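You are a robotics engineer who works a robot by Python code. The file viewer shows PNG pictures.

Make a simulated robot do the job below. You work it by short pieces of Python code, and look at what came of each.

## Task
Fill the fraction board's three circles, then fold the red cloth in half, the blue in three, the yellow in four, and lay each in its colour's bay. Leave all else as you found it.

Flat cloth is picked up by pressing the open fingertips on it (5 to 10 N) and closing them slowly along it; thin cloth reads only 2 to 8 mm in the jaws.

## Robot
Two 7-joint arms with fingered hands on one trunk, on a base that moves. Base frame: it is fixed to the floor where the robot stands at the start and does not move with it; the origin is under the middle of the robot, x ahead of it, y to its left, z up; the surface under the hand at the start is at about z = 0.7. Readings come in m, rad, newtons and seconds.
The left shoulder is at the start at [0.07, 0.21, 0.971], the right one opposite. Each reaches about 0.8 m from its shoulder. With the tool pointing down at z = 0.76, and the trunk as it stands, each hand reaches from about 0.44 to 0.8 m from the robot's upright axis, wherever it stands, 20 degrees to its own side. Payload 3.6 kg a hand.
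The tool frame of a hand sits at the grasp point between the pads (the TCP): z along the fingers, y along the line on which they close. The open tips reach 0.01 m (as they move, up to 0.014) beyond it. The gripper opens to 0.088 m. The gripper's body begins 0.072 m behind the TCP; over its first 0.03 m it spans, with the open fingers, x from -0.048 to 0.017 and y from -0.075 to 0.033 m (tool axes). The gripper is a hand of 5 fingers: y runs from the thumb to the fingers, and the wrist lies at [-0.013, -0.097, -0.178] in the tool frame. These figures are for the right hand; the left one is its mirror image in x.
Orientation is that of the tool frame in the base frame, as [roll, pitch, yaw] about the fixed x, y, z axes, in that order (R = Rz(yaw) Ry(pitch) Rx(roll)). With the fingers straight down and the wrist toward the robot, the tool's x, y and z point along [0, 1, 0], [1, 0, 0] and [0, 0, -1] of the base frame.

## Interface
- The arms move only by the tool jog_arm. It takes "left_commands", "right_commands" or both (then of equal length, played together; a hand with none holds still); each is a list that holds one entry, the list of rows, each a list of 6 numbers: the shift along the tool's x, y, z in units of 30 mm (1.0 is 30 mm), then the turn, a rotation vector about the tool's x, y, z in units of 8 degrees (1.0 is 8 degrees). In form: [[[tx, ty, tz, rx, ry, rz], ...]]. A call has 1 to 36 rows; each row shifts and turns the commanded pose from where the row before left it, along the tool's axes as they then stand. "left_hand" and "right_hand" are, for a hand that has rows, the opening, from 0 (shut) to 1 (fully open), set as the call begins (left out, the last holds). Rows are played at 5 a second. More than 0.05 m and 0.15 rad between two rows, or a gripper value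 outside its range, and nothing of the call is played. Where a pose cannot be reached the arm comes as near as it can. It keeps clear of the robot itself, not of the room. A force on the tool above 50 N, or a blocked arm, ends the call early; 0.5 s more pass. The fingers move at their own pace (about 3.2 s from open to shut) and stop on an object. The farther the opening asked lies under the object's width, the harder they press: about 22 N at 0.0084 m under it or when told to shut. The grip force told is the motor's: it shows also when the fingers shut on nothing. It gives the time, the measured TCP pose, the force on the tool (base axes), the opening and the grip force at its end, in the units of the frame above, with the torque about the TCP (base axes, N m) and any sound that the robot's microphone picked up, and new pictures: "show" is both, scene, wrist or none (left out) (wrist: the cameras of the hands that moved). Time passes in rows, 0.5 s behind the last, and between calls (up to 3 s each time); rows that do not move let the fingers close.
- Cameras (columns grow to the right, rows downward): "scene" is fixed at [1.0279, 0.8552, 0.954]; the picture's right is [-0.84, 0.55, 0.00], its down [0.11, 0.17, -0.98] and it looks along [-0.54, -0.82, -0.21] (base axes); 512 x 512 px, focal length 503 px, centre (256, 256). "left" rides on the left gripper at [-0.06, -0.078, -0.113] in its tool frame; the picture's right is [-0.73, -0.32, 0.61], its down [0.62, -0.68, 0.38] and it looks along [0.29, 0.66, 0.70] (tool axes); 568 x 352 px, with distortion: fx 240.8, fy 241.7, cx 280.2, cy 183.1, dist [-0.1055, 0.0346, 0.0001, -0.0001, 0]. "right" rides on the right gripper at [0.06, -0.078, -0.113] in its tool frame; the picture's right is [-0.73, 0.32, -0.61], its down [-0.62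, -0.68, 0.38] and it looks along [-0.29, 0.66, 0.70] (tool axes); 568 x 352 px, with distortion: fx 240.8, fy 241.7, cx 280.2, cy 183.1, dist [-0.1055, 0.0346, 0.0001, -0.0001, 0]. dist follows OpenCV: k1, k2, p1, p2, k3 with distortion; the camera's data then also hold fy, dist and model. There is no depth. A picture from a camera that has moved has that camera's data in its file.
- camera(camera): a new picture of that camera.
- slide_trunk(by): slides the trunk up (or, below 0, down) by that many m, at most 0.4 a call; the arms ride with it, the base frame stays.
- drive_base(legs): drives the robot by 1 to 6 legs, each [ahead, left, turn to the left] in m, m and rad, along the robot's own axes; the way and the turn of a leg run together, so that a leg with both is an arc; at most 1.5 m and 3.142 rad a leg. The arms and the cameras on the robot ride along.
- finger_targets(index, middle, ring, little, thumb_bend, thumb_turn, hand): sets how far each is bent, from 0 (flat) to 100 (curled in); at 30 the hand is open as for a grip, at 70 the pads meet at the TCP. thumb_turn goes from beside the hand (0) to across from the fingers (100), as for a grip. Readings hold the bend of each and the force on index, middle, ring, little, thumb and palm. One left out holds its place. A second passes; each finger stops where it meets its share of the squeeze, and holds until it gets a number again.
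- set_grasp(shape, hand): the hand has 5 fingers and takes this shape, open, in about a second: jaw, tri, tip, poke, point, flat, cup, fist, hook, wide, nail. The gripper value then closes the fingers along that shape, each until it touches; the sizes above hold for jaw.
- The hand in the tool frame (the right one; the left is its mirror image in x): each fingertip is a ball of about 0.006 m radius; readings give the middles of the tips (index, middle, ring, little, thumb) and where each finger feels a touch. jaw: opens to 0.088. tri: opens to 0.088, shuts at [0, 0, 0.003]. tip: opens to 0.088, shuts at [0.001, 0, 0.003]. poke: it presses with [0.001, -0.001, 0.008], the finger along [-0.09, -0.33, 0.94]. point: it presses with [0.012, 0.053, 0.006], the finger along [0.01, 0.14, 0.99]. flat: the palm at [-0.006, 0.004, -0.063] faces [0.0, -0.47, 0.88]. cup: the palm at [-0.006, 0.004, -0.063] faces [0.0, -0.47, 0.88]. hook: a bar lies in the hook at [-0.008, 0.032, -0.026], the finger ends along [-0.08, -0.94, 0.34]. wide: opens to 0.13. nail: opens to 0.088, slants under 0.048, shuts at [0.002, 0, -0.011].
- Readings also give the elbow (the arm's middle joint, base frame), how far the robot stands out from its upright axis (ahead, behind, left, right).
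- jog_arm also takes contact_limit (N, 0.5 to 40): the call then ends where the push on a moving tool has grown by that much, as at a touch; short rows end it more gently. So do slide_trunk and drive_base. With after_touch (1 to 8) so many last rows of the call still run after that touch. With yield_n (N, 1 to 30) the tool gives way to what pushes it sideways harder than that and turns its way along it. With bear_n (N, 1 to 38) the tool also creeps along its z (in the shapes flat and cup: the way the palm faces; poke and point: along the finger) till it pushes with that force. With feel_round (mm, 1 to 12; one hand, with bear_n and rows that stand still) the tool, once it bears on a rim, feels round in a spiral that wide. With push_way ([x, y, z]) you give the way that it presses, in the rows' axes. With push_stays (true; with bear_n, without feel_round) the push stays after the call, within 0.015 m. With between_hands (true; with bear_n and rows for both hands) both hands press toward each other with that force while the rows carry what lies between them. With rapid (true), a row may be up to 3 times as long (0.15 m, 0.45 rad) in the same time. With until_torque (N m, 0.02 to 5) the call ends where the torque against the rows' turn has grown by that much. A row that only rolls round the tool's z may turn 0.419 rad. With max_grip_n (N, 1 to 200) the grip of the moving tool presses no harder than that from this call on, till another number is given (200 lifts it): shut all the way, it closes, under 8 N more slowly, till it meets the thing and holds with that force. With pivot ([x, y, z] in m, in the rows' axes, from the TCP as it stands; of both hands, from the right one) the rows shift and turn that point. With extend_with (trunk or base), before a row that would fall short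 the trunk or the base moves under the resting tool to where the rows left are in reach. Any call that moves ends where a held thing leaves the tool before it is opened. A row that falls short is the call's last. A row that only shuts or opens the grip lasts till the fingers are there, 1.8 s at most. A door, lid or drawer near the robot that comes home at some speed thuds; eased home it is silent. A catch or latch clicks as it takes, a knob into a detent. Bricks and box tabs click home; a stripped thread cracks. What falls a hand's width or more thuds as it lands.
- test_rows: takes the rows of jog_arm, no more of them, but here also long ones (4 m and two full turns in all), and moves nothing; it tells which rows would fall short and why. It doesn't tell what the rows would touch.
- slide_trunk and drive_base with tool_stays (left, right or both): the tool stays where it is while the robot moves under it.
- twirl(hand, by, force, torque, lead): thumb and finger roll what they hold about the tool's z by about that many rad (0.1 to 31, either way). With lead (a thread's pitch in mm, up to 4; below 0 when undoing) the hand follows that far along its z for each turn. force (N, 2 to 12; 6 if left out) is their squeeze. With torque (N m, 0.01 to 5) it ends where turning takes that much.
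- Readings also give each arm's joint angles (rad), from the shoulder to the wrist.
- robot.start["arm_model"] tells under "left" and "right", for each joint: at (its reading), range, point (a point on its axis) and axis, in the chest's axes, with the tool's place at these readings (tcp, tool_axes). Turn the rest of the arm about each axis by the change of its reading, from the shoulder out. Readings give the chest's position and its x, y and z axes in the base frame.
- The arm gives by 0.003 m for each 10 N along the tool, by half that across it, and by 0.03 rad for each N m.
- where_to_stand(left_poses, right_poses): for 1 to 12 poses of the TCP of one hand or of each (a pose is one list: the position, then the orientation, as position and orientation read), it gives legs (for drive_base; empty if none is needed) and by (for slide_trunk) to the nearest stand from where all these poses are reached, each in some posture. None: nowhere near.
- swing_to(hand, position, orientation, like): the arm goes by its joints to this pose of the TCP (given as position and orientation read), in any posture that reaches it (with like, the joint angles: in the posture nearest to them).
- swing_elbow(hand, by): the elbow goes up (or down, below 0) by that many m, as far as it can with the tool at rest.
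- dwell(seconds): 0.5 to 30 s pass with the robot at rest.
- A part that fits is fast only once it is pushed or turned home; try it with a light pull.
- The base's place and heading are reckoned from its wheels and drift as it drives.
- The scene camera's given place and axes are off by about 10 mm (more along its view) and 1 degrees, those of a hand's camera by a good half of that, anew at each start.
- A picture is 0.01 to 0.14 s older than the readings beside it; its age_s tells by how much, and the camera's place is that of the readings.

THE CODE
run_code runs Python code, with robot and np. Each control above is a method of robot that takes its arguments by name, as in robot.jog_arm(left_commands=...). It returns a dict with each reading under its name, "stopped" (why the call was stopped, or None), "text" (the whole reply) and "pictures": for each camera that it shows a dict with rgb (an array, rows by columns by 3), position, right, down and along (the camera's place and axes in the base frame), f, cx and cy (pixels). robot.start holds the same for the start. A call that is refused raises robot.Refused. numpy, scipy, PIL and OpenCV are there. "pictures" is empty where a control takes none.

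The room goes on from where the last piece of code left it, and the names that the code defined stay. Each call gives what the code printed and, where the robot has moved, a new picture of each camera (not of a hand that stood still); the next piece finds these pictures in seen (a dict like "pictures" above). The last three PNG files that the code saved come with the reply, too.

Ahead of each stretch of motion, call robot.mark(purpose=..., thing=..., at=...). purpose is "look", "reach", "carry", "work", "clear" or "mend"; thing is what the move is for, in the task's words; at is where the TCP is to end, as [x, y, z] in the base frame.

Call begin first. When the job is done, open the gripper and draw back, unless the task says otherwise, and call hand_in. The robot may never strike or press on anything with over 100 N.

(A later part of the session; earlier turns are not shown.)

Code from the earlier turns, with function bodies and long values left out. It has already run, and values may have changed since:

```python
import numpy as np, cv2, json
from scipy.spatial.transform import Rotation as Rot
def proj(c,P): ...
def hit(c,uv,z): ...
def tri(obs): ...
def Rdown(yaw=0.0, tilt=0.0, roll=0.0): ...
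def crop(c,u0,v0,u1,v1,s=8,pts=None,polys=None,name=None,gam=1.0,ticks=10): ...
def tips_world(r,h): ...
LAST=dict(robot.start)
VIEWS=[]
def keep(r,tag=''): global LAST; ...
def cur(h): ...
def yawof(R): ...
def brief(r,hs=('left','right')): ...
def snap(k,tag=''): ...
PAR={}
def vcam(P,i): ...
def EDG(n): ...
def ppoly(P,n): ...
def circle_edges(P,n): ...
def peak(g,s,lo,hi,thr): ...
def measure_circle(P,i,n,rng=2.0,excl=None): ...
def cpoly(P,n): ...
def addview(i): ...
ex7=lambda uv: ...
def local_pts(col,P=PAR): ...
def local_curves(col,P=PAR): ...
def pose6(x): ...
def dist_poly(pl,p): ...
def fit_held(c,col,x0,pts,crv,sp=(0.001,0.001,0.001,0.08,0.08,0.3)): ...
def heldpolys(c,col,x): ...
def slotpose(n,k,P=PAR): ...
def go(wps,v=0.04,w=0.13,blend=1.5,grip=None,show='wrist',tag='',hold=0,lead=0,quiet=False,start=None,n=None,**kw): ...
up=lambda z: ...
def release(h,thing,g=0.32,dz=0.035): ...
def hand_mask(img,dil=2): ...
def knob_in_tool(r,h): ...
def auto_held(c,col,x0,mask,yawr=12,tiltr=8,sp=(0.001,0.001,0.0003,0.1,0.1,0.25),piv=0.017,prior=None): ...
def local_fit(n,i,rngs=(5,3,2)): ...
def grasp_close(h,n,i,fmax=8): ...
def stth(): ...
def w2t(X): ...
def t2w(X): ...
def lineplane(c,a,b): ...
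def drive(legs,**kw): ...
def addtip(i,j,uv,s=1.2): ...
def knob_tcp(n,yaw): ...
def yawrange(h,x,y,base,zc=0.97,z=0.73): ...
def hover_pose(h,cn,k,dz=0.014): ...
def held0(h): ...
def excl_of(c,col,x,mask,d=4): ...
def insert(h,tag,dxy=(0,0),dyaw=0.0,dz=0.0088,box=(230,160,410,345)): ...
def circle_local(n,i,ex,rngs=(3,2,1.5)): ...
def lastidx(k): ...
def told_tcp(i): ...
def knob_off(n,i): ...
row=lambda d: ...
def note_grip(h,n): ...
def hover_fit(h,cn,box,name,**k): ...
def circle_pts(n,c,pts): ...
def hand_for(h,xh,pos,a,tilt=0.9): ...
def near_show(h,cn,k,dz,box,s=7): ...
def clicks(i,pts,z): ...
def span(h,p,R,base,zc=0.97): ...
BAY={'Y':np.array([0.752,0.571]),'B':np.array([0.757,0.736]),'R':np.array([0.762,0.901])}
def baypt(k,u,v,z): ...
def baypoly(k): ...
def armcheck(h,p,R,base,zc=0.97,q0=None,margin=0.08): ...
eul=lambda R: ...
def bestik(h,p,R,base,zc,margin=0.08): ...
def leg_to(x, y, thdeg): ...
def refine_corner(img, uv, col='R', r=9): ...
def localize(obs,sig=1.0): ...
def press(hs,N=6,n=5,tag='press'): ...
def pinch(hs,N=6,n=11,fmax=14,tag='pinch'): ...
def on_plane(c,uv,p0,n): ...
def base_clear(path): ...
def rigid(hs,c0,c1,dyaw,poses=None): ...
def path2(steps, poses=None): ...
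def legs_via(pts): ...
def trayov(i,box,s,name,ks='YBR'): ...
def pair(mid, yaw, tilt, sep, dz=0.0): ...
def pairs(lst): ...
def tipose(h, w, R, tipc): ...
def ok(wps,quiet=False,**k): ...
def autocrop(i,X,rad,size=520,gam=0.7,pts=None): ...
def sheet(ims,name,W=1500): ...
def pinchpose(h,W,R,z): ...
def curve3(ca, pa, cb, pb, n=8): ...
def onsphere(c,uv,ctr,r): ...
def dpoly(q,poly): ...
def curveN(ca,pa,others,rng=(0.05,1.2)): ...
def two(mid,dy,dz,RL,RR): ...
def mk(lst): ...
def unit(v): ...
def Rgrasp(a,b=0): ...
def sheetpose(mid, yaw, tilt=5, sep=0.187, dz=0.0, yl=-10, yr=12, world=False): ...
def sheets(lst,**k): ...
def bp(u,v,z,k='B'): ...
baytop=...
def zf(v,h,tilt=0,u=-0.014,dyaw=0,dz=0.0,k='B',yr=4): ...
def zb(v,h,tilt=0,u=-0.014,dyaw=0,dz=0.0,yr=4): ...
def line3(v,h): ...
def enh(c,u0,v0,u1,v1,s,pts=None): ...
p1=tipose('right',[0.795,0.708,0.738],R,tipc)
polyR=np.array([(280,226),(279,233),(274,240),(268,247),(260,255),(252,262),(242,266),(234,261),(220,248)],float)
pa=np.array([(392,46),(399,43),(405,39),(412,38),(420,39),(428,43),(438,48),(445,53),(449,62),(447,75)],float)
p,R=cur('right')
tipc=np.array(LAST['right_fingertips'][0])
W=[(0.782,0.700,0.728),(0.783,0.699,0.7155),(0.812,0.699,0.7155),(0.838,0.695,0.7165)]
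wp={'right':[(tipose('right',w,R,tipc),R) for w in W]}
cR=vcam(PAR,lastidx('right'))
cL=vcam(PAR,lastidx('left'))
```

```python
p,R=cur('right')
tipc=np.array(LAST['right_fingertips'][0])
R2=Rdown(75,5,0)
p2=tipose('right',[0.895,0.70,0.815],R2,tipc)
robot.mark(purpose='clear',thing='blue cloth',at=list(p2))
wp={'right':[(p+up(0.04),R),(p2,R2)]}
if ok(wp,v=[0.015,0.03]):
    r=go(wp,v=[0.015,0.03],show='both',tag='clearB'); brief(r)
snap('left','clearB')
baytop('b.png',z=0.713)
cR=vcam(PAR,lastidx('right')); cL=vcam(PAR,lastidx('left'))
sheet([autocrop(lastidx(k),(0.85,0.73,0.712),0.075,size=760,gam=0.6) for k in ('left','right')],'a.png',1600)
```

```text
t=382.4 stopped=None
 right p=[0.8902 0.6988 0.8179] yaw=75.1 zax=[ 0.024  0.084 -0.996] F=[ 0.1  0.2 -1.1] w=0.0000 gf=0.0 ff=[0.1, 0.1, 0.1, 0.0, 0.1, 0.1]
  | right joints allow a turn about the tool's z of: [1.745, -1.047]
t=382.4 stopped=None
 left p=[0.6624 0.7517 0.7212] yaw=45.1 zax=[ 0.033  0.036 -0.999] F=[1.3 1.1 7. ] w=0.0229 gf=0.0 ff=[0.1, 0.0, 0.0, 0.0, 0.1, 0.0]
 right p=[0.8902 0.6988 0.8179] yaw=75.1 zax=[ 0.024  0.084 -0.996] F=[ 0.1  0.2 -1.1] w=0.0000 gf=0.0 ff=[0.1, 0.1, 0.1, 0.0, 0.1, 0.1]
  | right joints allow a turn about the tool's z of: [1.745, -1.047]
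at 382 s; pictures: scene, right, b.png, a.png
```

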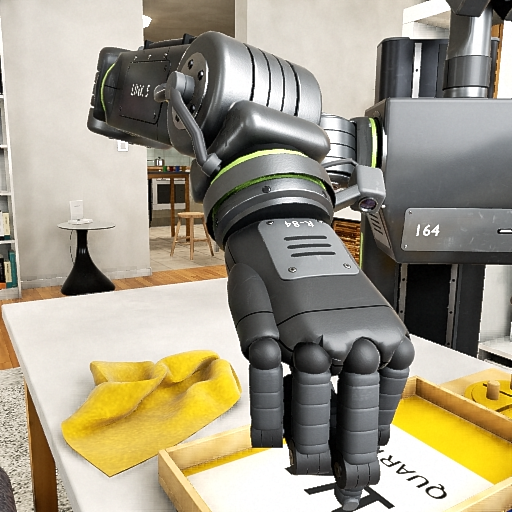

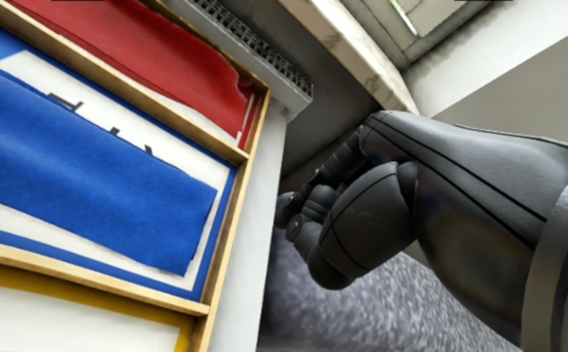

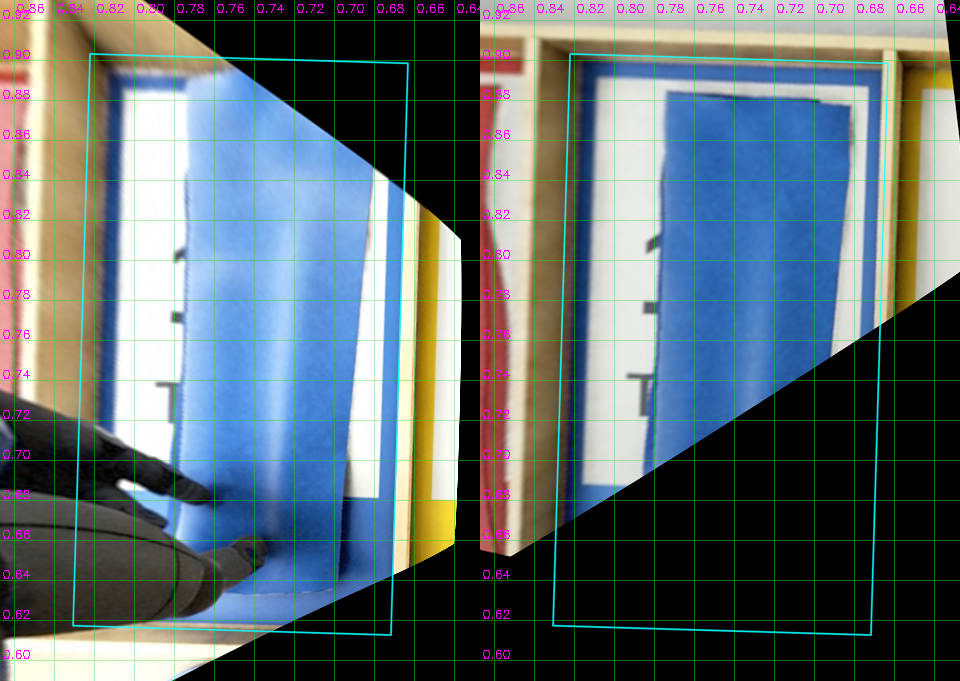

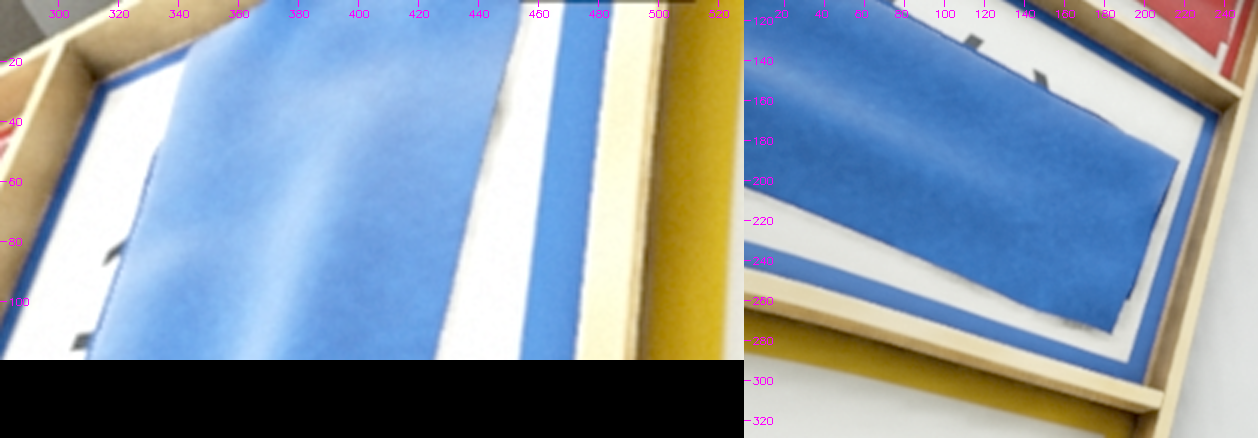

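```python
Y0=np.array([0.845,0.375,0.715])
cand=[]
for i,v in enumerate(VIEWS):
    if v['cam']=='scene': continue
    c=vcam(PAR,i); d=Y0-np.asarray(c['position']); dist=np.linalg.norm(d)
    if d@np.asarray(c['along'])/dist<0.6: continue
    uv=proj(c,Y0)
    if 30<uv[0]<538 and 25<uv[1]<327:
        cand.append((i,v['cam'],v['tag'],v['stand'],round(dist,2),np.round(uv),np.round(c['position'],2)))
for c in cand: print(c)
cS=vcam(PAR,lastidx('scene'))
crop(cS,50,335,255,485,7,gam=1.3,name='a.png');
```

```text
(2, 'left', 'start', 0, np.float64(0.55), array([263., 113.]), array([0.38, 0.29, 1.  ]))
(4, 'left', 'overY1', 0, np.float64(0.43), array([269.,  69.]), array([0.46, 0.36, 0.91]))
(5, 'left', 'atY1', 0, np.float64(0.41), array([240.,  40.]), array([0.46, 0.36, 0.84]))
(6, 'left', 'gripY1', 0, np.float64(0.41), array([240.,  40.]), array([0.46, 0.36, 0.84]))
(12, 'left', 'atY2', 0, np.float64(0.47), array([109., 234.]), array([0.43, 0.2 , 0.84]))
(13, 'left', 'gripY2', 0, np.float64(0.47), array([108., 234.]), array([0.43, 0.2 , 0.84]))
(19, 'left', 'atY3', 0, np.float64(0.36), array([109., 325.]), array([0.56, 0.18, 0.84]))
(20, 'left', 'gripY3', 0, np.float64(0.36), array([108., 326.]), array([0.56, 0.18, 0.84]))
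(34, 'left', 'lifted', 1, np.float64(0.42), array([186., 226.]), array([0.62, 0.09, 0.92]))
(36, 'right', 'standB', 2, np.float64(0.32), array([321., 191.]), array([0.59, 0.37, 0.91]))
(48, 'left', 'atY4B1', 2, np.float64(0.4), array([209.,  79.]), array([0.49, 0.26, 0.84]))
(50, 'left', 'atY4B1b', 2, np.float64(0.4), array([210.,  79.]), array([0.49, 0.26, 0.84]))
(52, 'left', 'gripY4B1', 2, np.float64(0.4), array([210.,  79.]), array([0.49, 0.26, 0.84]))
(54, 'left', 'hoverY4B1', 2, np.float64(0.61), array([154., 119.]), array([0.45, 0.82, 0.86]))
(56, 'left', 'nearY4B1', 2, np.float64(0.61), array([155., 133.]), array([0.45, 0.82, 0.85]))
(58, 'left', 'inY4B1', 2, np.float64(0.61), array([152., 131.]), array([0.45, 0.82, 0.84]))
(60, 'left', 'released', 2, np.float64(0.62), array([166., 138.]), array([0.45, 0.82, 0.87]))
(62, 'left', 'atB2', 2, np.float64(0.22), array([354.,  46.]), array([0.66, 0.35, 0.84]))
(63, 'left', 'gripB2', 2, np.float64(0.22), array([354.,  46.]), array([0.66, 0.35, 0.84]))
(64, 'left', 'hoverB2', 2, np.float64(0.56), array([197.,  71.]), array([0.48, 0.77, 0.86]))
(65, 'left', 'nearB2', 2, np.float64(0.54), array([221.,  35.]), array([0.48, 0.75, 0.85]))
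(66, 'left', 'inB2', 2, np.float64(0.54), array([217.,  36.]), array([0.48, 0.75, 0.84]))
(67, 'left', 'inB2b', 2, np.float64(0.54), array([215.,  35.]), array([0.48, 0.75, 0.84]))
(68, 'left', 'released', 2, np.float64(0.55), array([229.,  47.]), array([0.47, 0.75, 0.87]))
(69, 'left', 'atR1', 2, np.float64(0.31), array([148., 252.]), array([0.56, 0.33, 0.84]))
(70, 'left', 'gripR1', 2, np.float64(0.31), array([148., 252.]), array([0.56, 0.33, 0.84]))
(78, 'left', '', 3, np.float64(0.33), array([346.,  38.]), array([0.57, 0.3 , 0.88]))
(81, 'left', 'overRed', 3, np.float64(0.48), array([122., 198.]), array([0.5 , 0.07, 0.83]))
(84, 'left', 'pinch', 3, np.float64(0.48), array([121., 197.]), array([0.5 , 0.07, 0.83]))
(87, 'left', 'redLift', 3, np.float64(0.53), array([193., 223.]), array([0.5 , 0.06, 0.97]))
(89, 'left', '', 3, np.float64(0.53), array([194., 223.]), array([0.5 , 0.07, 0.97]))
(124, 'left', 'overBlue', 5, np.float64(0.3), array([265., 288.]), array([0.73, 0.21, 0.95]))
(134, 'right', 'overC', 5, np.float64(0.38), array([343., 116.]), array([0.67, 0.08, 0.87]))
(135, 'left', 'overC', 5, np.float64(0.32), array([266., 230.]), array([0.63, 0.31, 0.95]))
(137, 'right', 'atC', 5, np.float64(0.36), array([394., 146.]), array([0.7 , 0.07, 0.82]))
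(138, 'left', '', 5, np.float64(0.32), array([266., 230.]), array([0.63, 0.31, 0.95]))
(139, 'right', 'nipC', 5, np.float64(0.36), array([393., 145.]), array([0.7 , 0.07, 0.82]))
(141, 'right', 'liftC', 5, np.float64(0.37), array([351., 143.]), array([0.7 , 0.07, 0.87]))
(142, 'left', '', 5, np.float64(0.32), array([266., 230.]), array([0.63, 0.31, 0.95]))
(144, 'right', 'hang', 5, np.float64(0.56), array([112., 187.]), array([0.65, 0.11, 1.17]))
(145, 'left', 'hang', 5, np.float64(0.33), array([310., 275.]), array([0.59, 0.34, 0.93]))
(147, 'left', '', 5, np.float64(0.33), array([310., 276.]), array([0.59, 0.34, 0.93]))
(148, 'right', '', 5, np.float64(0.56), array([112., 187.]), array([0.65, 0.11, 1.17]))
(151, 'left', 'trail', 5, np.float64(0.39), array([250., 264.]), array([0.56, 0.31, 0.97]))
(162, 'right', 'hang2', 5, np.float64(0.51), array([ 57., 109.]), array([0.65, 0.07, 1.08]))
(165, 'right', 'hang2b', 5, np.float64(0.51), array([ 57., 109.]), array([0.65, 0.07, 1.08]))
(168, 'right', 'hang3', 5, np.float64(0.52), array([180.,  88.]), array([0.67, 0.04, 1.07]))
(172, 'left', 'lay1', 5, np.float64(0.37), array([174., 326.]), array([0.63, 0.16, 0.93]))
(184, 'right', 'hang4', 5, np.float64(0.53), array([ 58., 110.]), array([0.65, 0.03, 1.06]))
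(191, 'left', 'lay2', 5, np.float64(0.38), array([158., 311.]), array([0.54, 0.15, 0.8 ]))
(193, 'left', 'slideD', 5, np.float64(0.36), array([173., 304.]), array([0.56, 0.18, 0.81]))
(196, 'left', 'atD2', 5, np.float64(0.35), array([142., 258.]), array([0.59, 0.16, 0.83]))
(199, 'left', 'atD3', 5, np.float64(0.37), array([139., 247.]), array([0.57, 0.16, 0.82]))
(202, 'left', 'nipD3', 5, np.float64(0.37), array([132., 232.]), array([0.57, 0.15, 0.83]))
(205, 'right', 'hang5', 5, np.float64(0.56), array([116., 105.]), array([ 0.73, -0.02,  1.09]))
(206, 'left', 'hang5', 5, np.float64(0.51), array([289., 266.]), array([0.68, 0.09, 1.11]))
at 382 s; pictures: a.png
```

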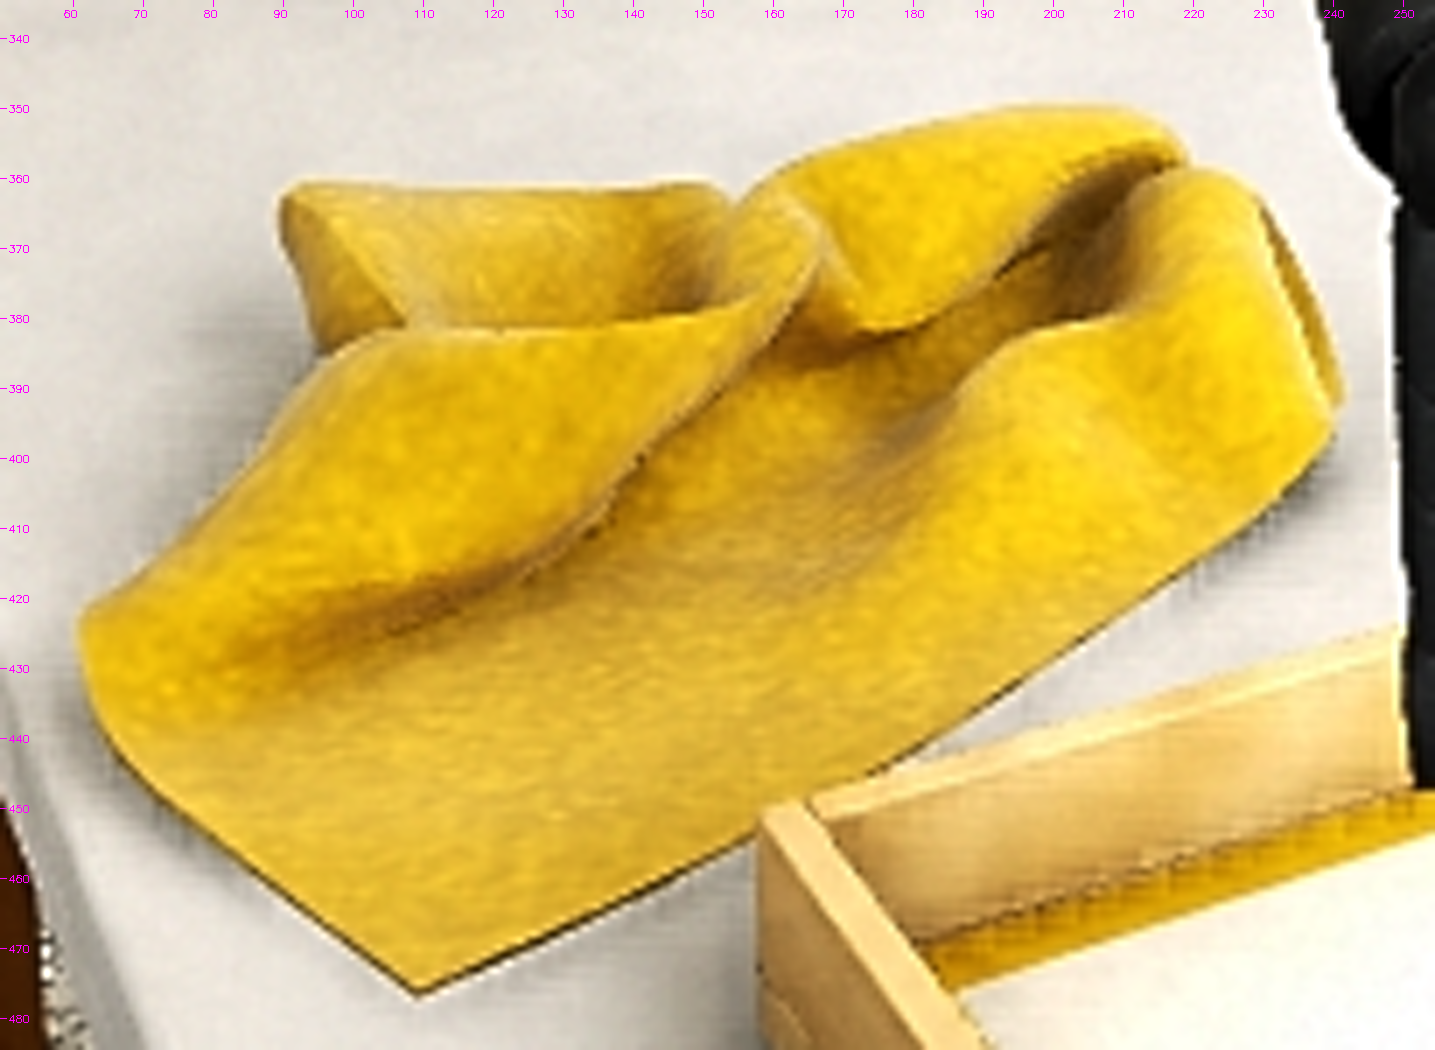

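```python
idx=[62,124,135,137,141,69,193,144,206,36,78,199]
ims=[]
for i in idx:
    im=autocrop(i,Y0,0.115,size=700,gam=1.0)
    cv2.putText(im,str(i),(30,40),cv2.FONT_HERSHEY_SIMPLEX,0.8,(0,0,255),2); ims.append(im)
sheet(ims[:4],'a.png',1500); sheet(ims[4:8],'b.png',1500); sheet(ims[8:],'c.png',1500)
```

```text
at 382 s; pictures: a.png, b.png, c.png
```

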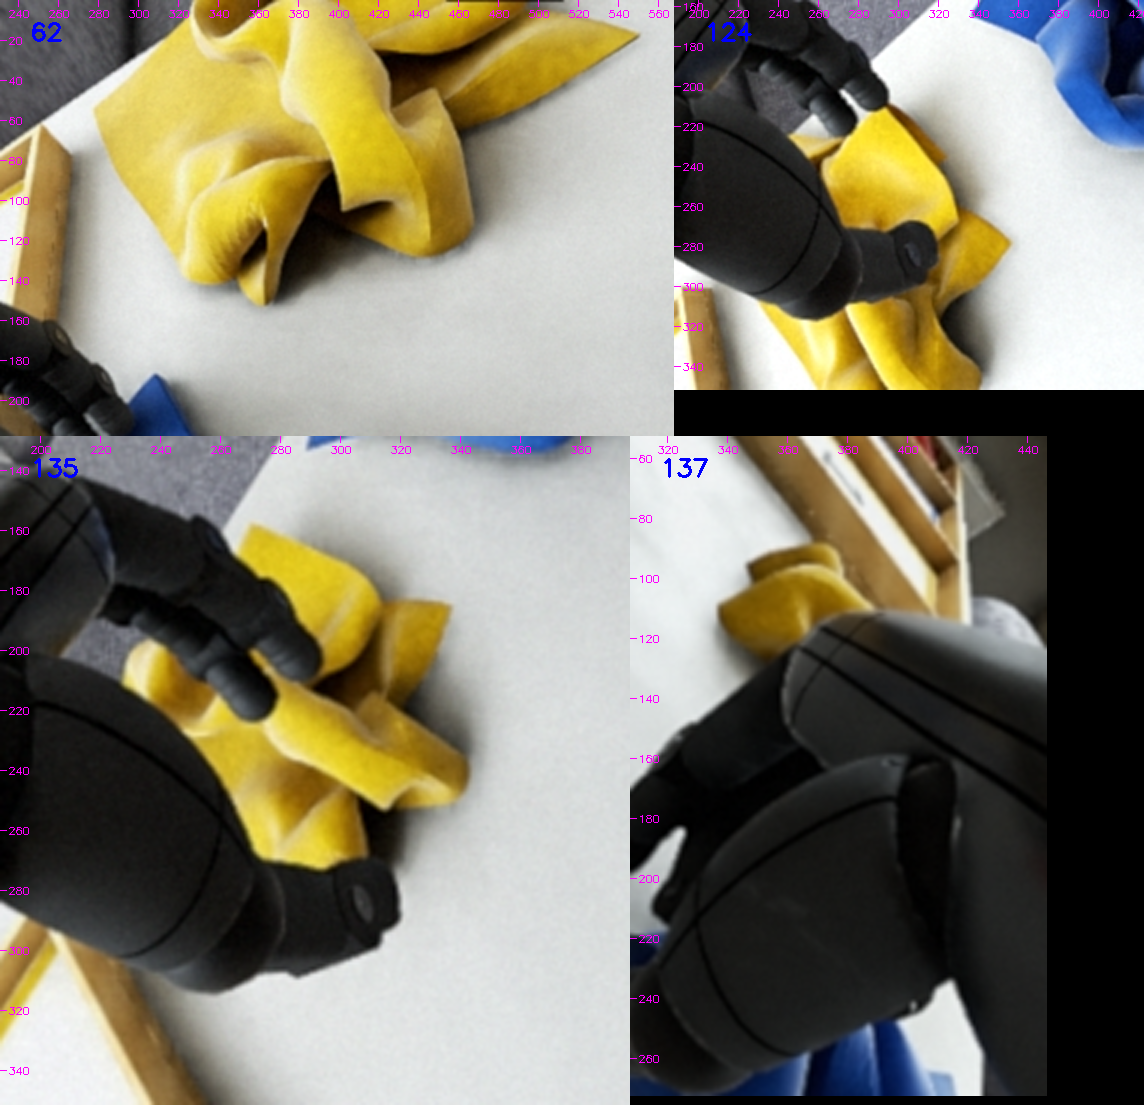

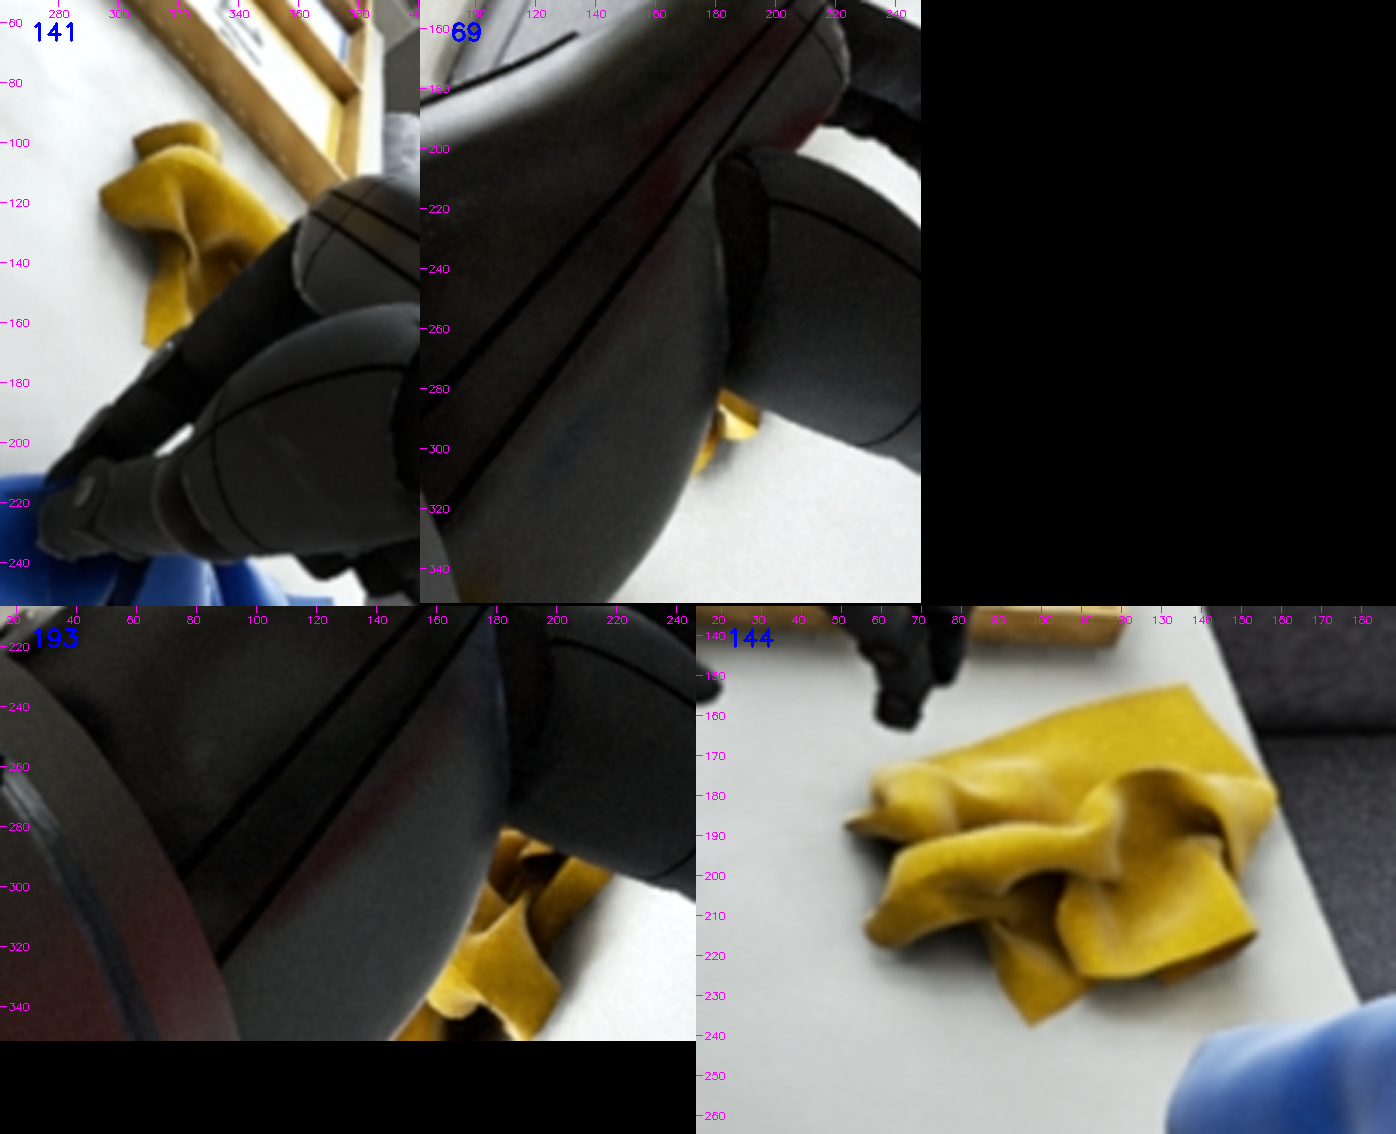

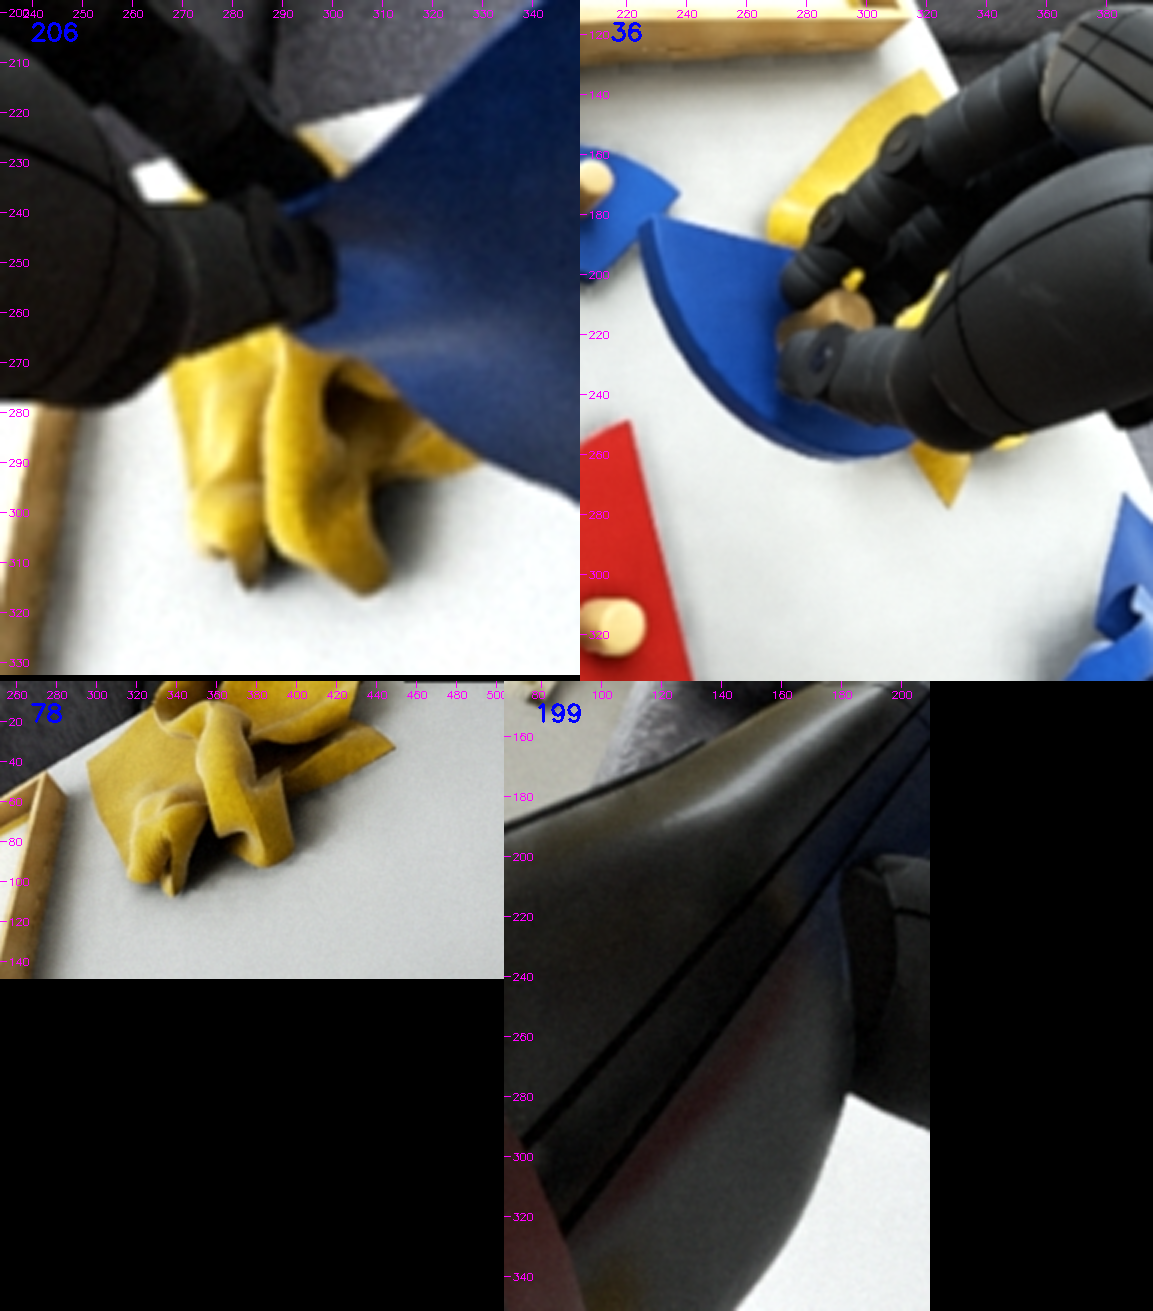

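```python
S7=(0.24,0.33,0)
print(base_clear([(0.32,0.311,55),S7]))
def viaStand(Xw,Rw,S):
    # world pose wanted after the drive to S -> world pose now
    b=t2w(np.r_[LAST['robot x, y, heading'][:2],0])[:2]; th=LAST['robot x, y, heading'][2]+stth()
    A=Rot.from_euler('z',th-np.radians(S[2])).as_matrix()
    return A@(np.asarray(Xw,float)-[S[0],S[1],0])+[b[0],b[1],0], A@Rw
for nm,X,Rw in [('L',(0.76,0.52,0.87),Rdown(-15,0,0)),('R',(0.78,0.17,0.87),Rdown(20,0,0))]:
    Xn,Rn=viaStand(X,Rw,S7); print(nm,Xn,yawof(Rn))
```

```text
(np.float64(0.073), np.float64(0.048))
L [0.4638 0.844  0.87  ] 40.116239039266944
R [0.7624 0.6602 0.87  ] 75.11623903926694
at 382 s; pictures: none, as the robot has not moved
```

```python
XL,RL=viaStand((0.72,0.47,0.805),Rdown(-25,0,0),S7); XR,RR=viaStand((0.75,0.18,0.805),Rdown(30,0,0),S7)
pl,Rl=cur('left'); pr,Rr=cur('right')
wp={'left':[(pl+up(0.04),Rl),(w2t(XL+[0.09,-0.02,0]),None),(w2t(XL),RL)],'right':[(pr+[-0.01,-0.005,0],Rr),(w2t(XR+[0.06,0.02,0]),None),(w2t(XR),RR)]}
robot.mark(purpose='clear',thing='blue cloth',at=list(w2t(XL)))
print(XL,XR)
if ok(wp,v=[0.02,0.04,0.04]):
    r=go(wp,v=[0.02,0.04,0.04],show='both',tag='preY')
    baytop('b.png',z=0.713)
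```

```text
[0.4819 0.7826 0.805 ] [0.737  0.6414 0.805 ]
t=385.2 stopped=None
 left p=[0.4756 0.7853 0.8016] yaw=30.0 zax=[ 0.004  0.    -1.   ] F=[0.7 0.4 0.4] w=0.0215 gf=0.1 ff=[0.1, 0.1, 0.0, 0.0, 0.0, 0.0]
 right p=[0.7304 0.6417 0.8045] yaw=85.0 zax=[ 0.  0. -1.] F=[ 0.5 -0.2 -0.5] w=0.0000 gf=0.1 ff=[0.1, 0.0, 0.0, 0.0, 0.0, 0.1]
  | left joints allow a turn about the tool's z of: [2.094, -2.094]
  | right joints allow a turn about the tool's z of: [2.094, -1.745]
at 385 s; pictures: scene, right, left, b.png
```

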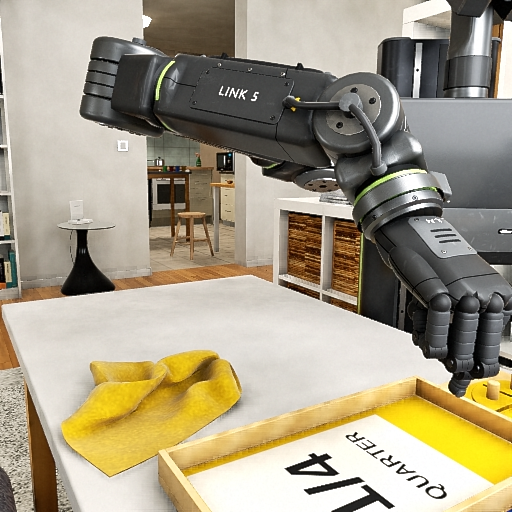

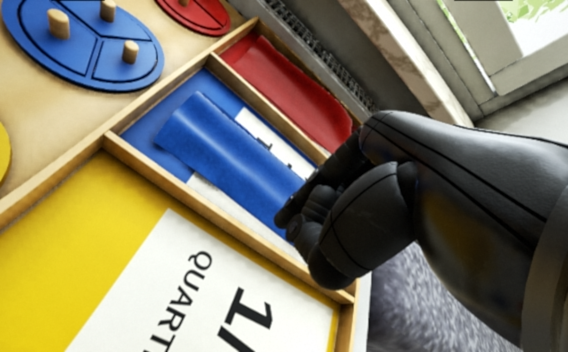

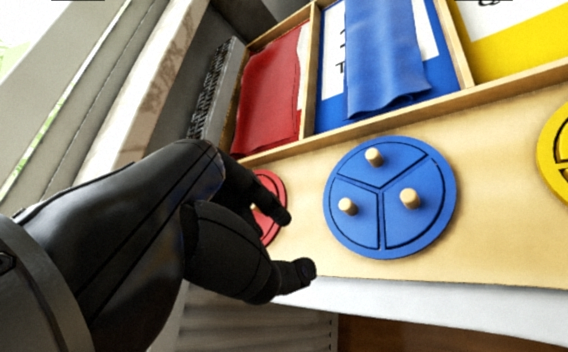

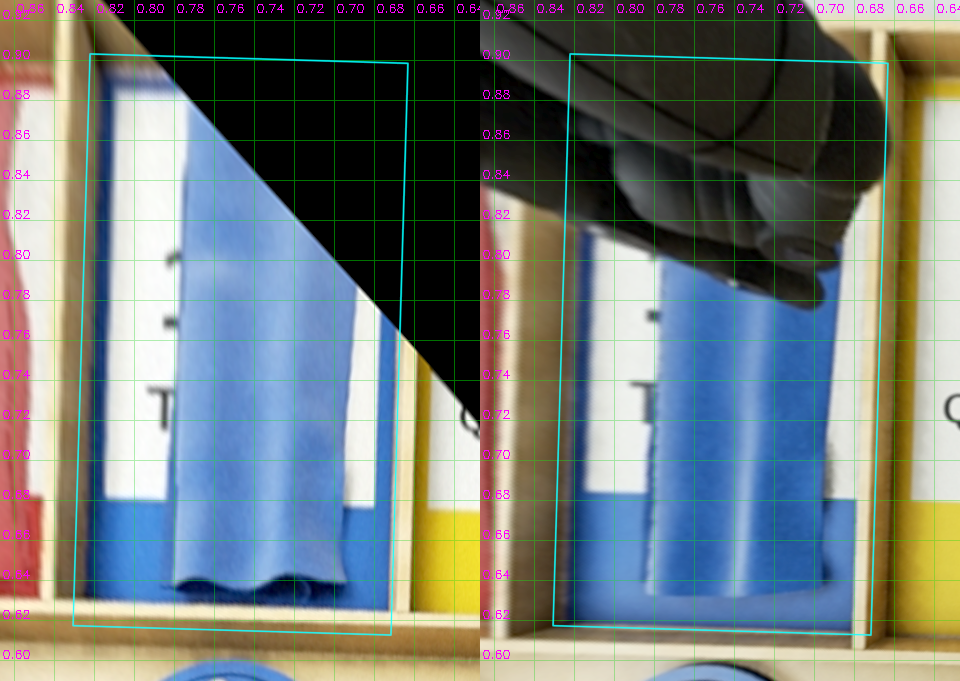

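```python
imB=crop(vcam(PAR,lastidx('left')),325,60,455,135,9,gam=0.55,name='c.png')
robot.mark(purpose='reach',thing='yellow cloth',at=[0.72,0.47,0.805])
r=drive(legs_via([S7]))
for h in ('left','right'):
    r=keep(robot.set_grasp(shape='tri',hand=h),'tri')
brief(r)
for k in ('left','right','scene'): snap(k,'standY')
sheet([cv2.resize(np.asarray(VIEWS[lastidx(k)]['c']['rgb']),None,fx=1.3,fy=1.3,interpolation=cv2.INTER_CUBIC) for k in ('left','right')],'a.png',1500)
sheet([autocrop(lastidx(k),Y0,0.115,size=800,gam=1.0) for k in ('left','right')],'b.png',1700)
```

```text
t=388.1 stopped=None
 left p=[0.7107 0.4726 0.8012] yaw=-25.0 zax=[ 0.002 -0.003 -1.   ] F=[ 0.6 -0.1 -0.2] w=0.0215 gf=0.1 ff=[0.1, 0.0, 0.1, 0.1, 0.0, 0.1]
 right p=[0.7391 0.1822 0.804 ] yaw=29.9 zax=[ 0.  0. -1.] F=[ 0.2  0.  -0.1] w=0.0000 gf=0.1 ff=[0.0, 0.1, 0.0, 0.0, 0.0, 0.1]
[0.2298, 0.3367, -0.002] stands out [0.55, 0.27, 0.51, 0.52]
t=390.0 stopped=None
 left p=[0.7105 0.4727 0.8014] yaw=-25.0 zax=[ 0.002 -0.003 -1.   ] F=[ 0.8  0.5 -0.1] w=0.0799 gf=0.1 ff=[0.1, 0.0, 0.0, 0.0, 0.1, 0.0]
 right p=[0.739  0.1824 0.8042] yaw=30.0 zax=[ 0.  0. -1.] F=[-0.1 -0.3  0.1] w=0.0810 gf=0.0 ff=[0.0, 0.2, 0.0, 0.1, 0.1, 0.1]
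at 390 s; pictures: scene, right, left, c.png, a.png, b.png
```

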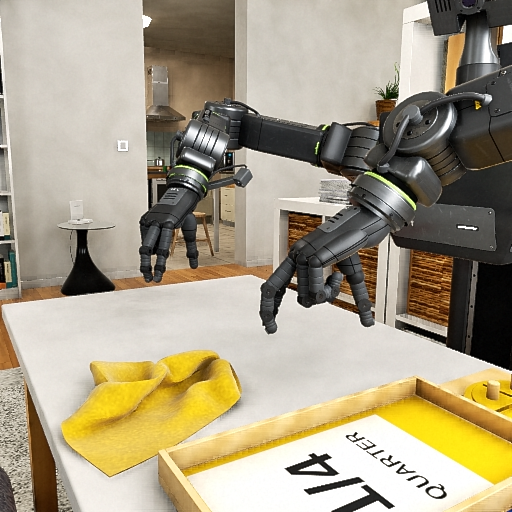

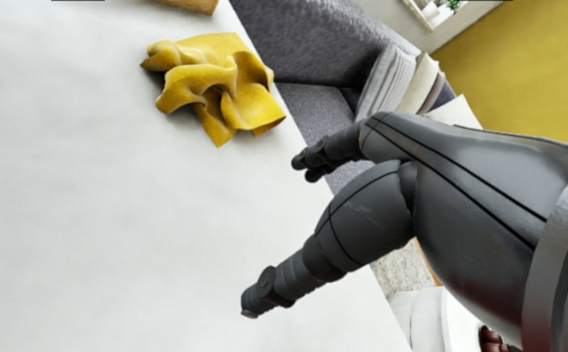

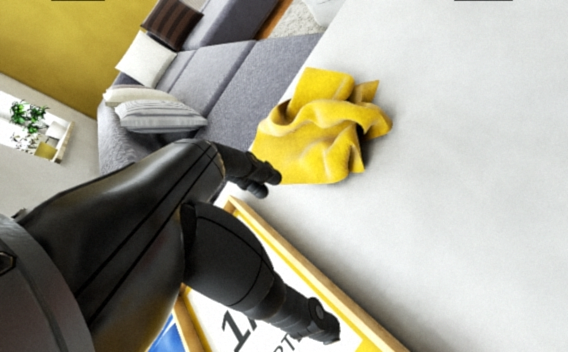

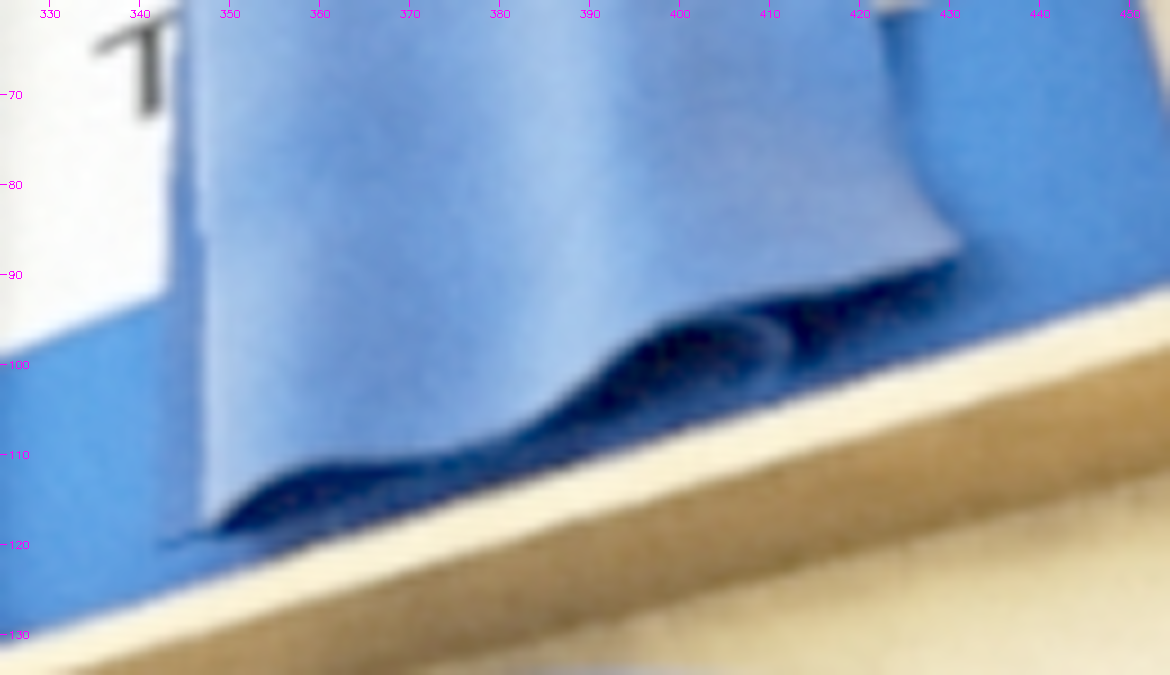

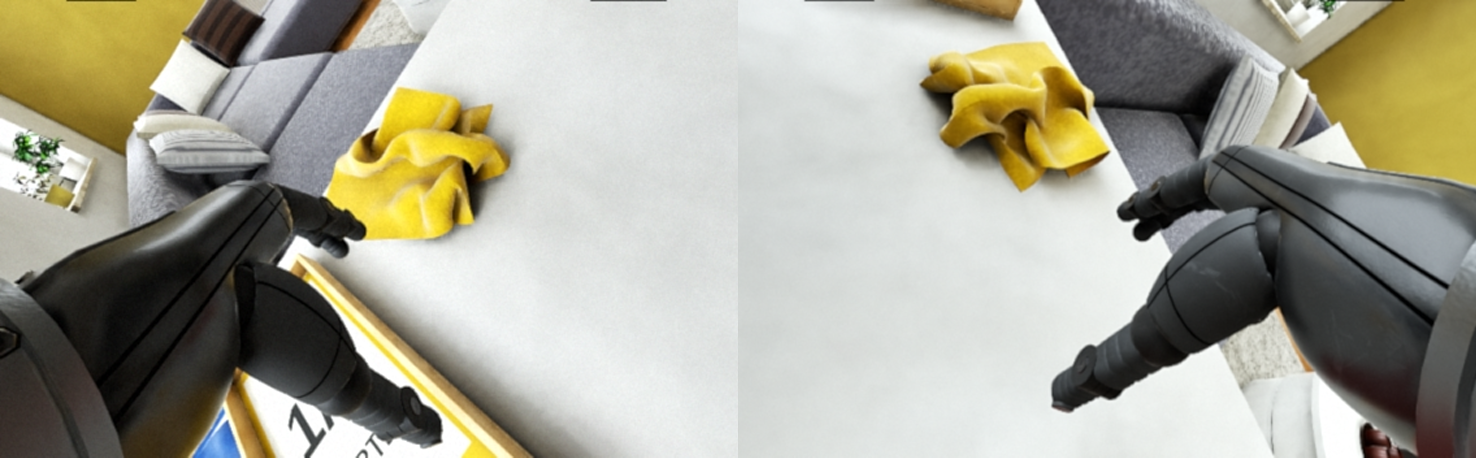

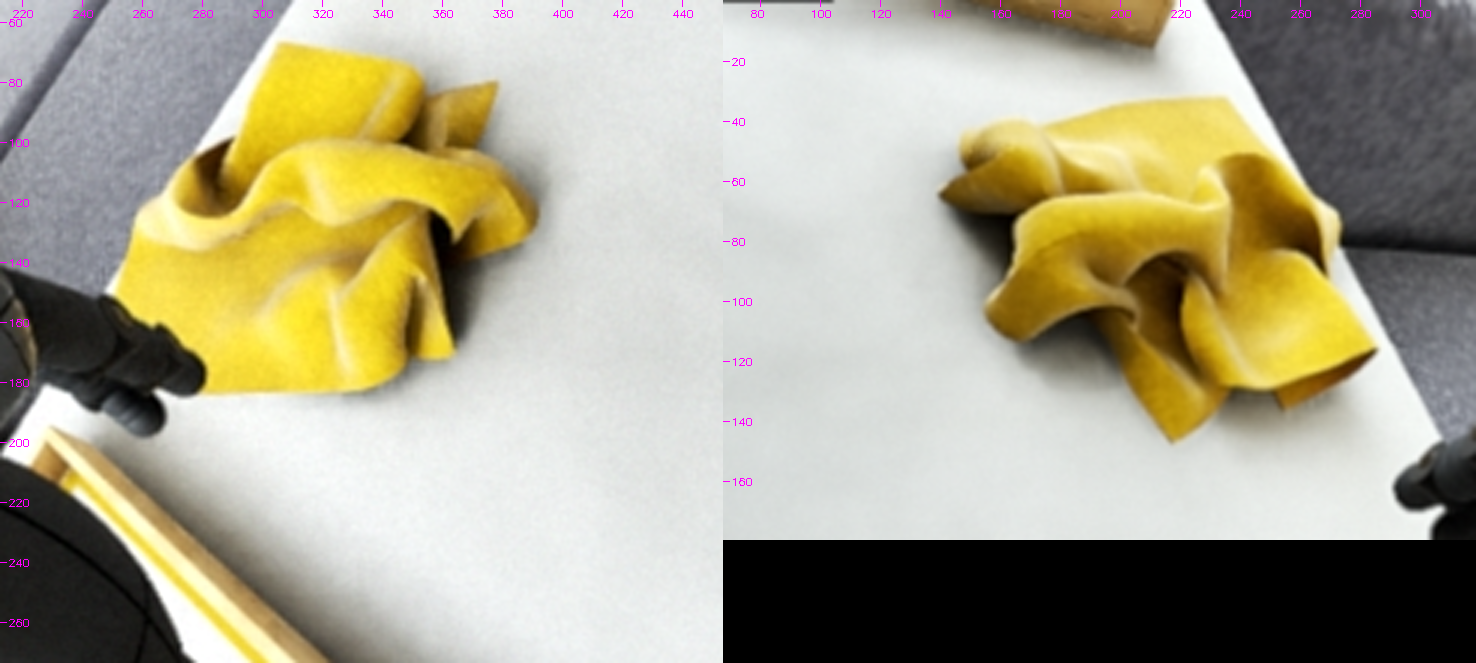

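```python
iL,iR,iS=lastidx('left'),lastidx('right'),lastidx('scene')
cL,cR,cS=vcam(PAR,iL),vcam(PAR,iR),vcam(PAR,iS)
crop(cL,220,55,400,205,8,gam=1.1,name='a.png'); crop(cR,130,0,295,155,8,gam=1.0,name='b.png')
print(BAY)
print([k for k in PAR if not k.startswith('v')])
for nm,o in {'B':[(cL,(363,172)),(cR,(139,65))],'C':[(cL,(378,80)),(cR,(217,147))],'Dtop':[(cL,(305,67)),(cR,(286,116)),(cS,(90,361))],'A':[(cR,(236,32)),(cS,(109,476.5))]}.items():
    print(nm,tri(o))
print('D',hit(cR,(255,135),0.703),'C',hit(cR,(217,147),0.703),hit(cL,(378,80),0.703),'A',hit(cR,(236,32),0.703),hit(cS,(109,476.5),0.703))
```

```text
{'Y': array([0.753, 0.582]), 'B': array([0.758, 0.747]), 'R': array([0.763, 0.912])}
['left', 'right', 'scene', 'zt', 'hp', 'hk', 'rk', 'Rp', 'g', 'kR', 'kB', 'kY', 'bias', 'Y1', 'Y2', 'Y3', 'B1', 'R1', 'R2', 'B3', 'c1', 'c2', 'c3', 'c4', 'c5', 'Ri', 'Ro', 'sw', 'hb', 'hr', 'CY', 'CB', 'B2', 'st1', 'CR', 'Y4', 'st2', 'st3', 'st4', 'st5', 'st6', 'st7']
B (array([0.7571, 0.3912, 0.7013]), [array([-0.2, -0.1]), array([-0.2,  0.1])])
C (array([0.8005, 0.2813, 0.7022]), [array([0.2, 0.1]), array([ 0.2, -0.1])])
Dtop (array([0.8967, 0.2914, 0.7331]), [array([ 0. , -0.6]), array([-0. , -0.3]), array([0.1, 0.6])])
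A (array([0.9313, 0.4688, 0.7034]), [array([-0.1, -0. ]), array([-0.2, -0.1])])
D [0.8604 0.2865 0.703 ] C [0.7997 0.2809 0.703 ] [0.8002 0.2819 0.703 ] A [0.9321 0.4694 0.703 ] [0.931  0.4685 0.703 ]
at 390 s; pictures: a.png, b.png
```

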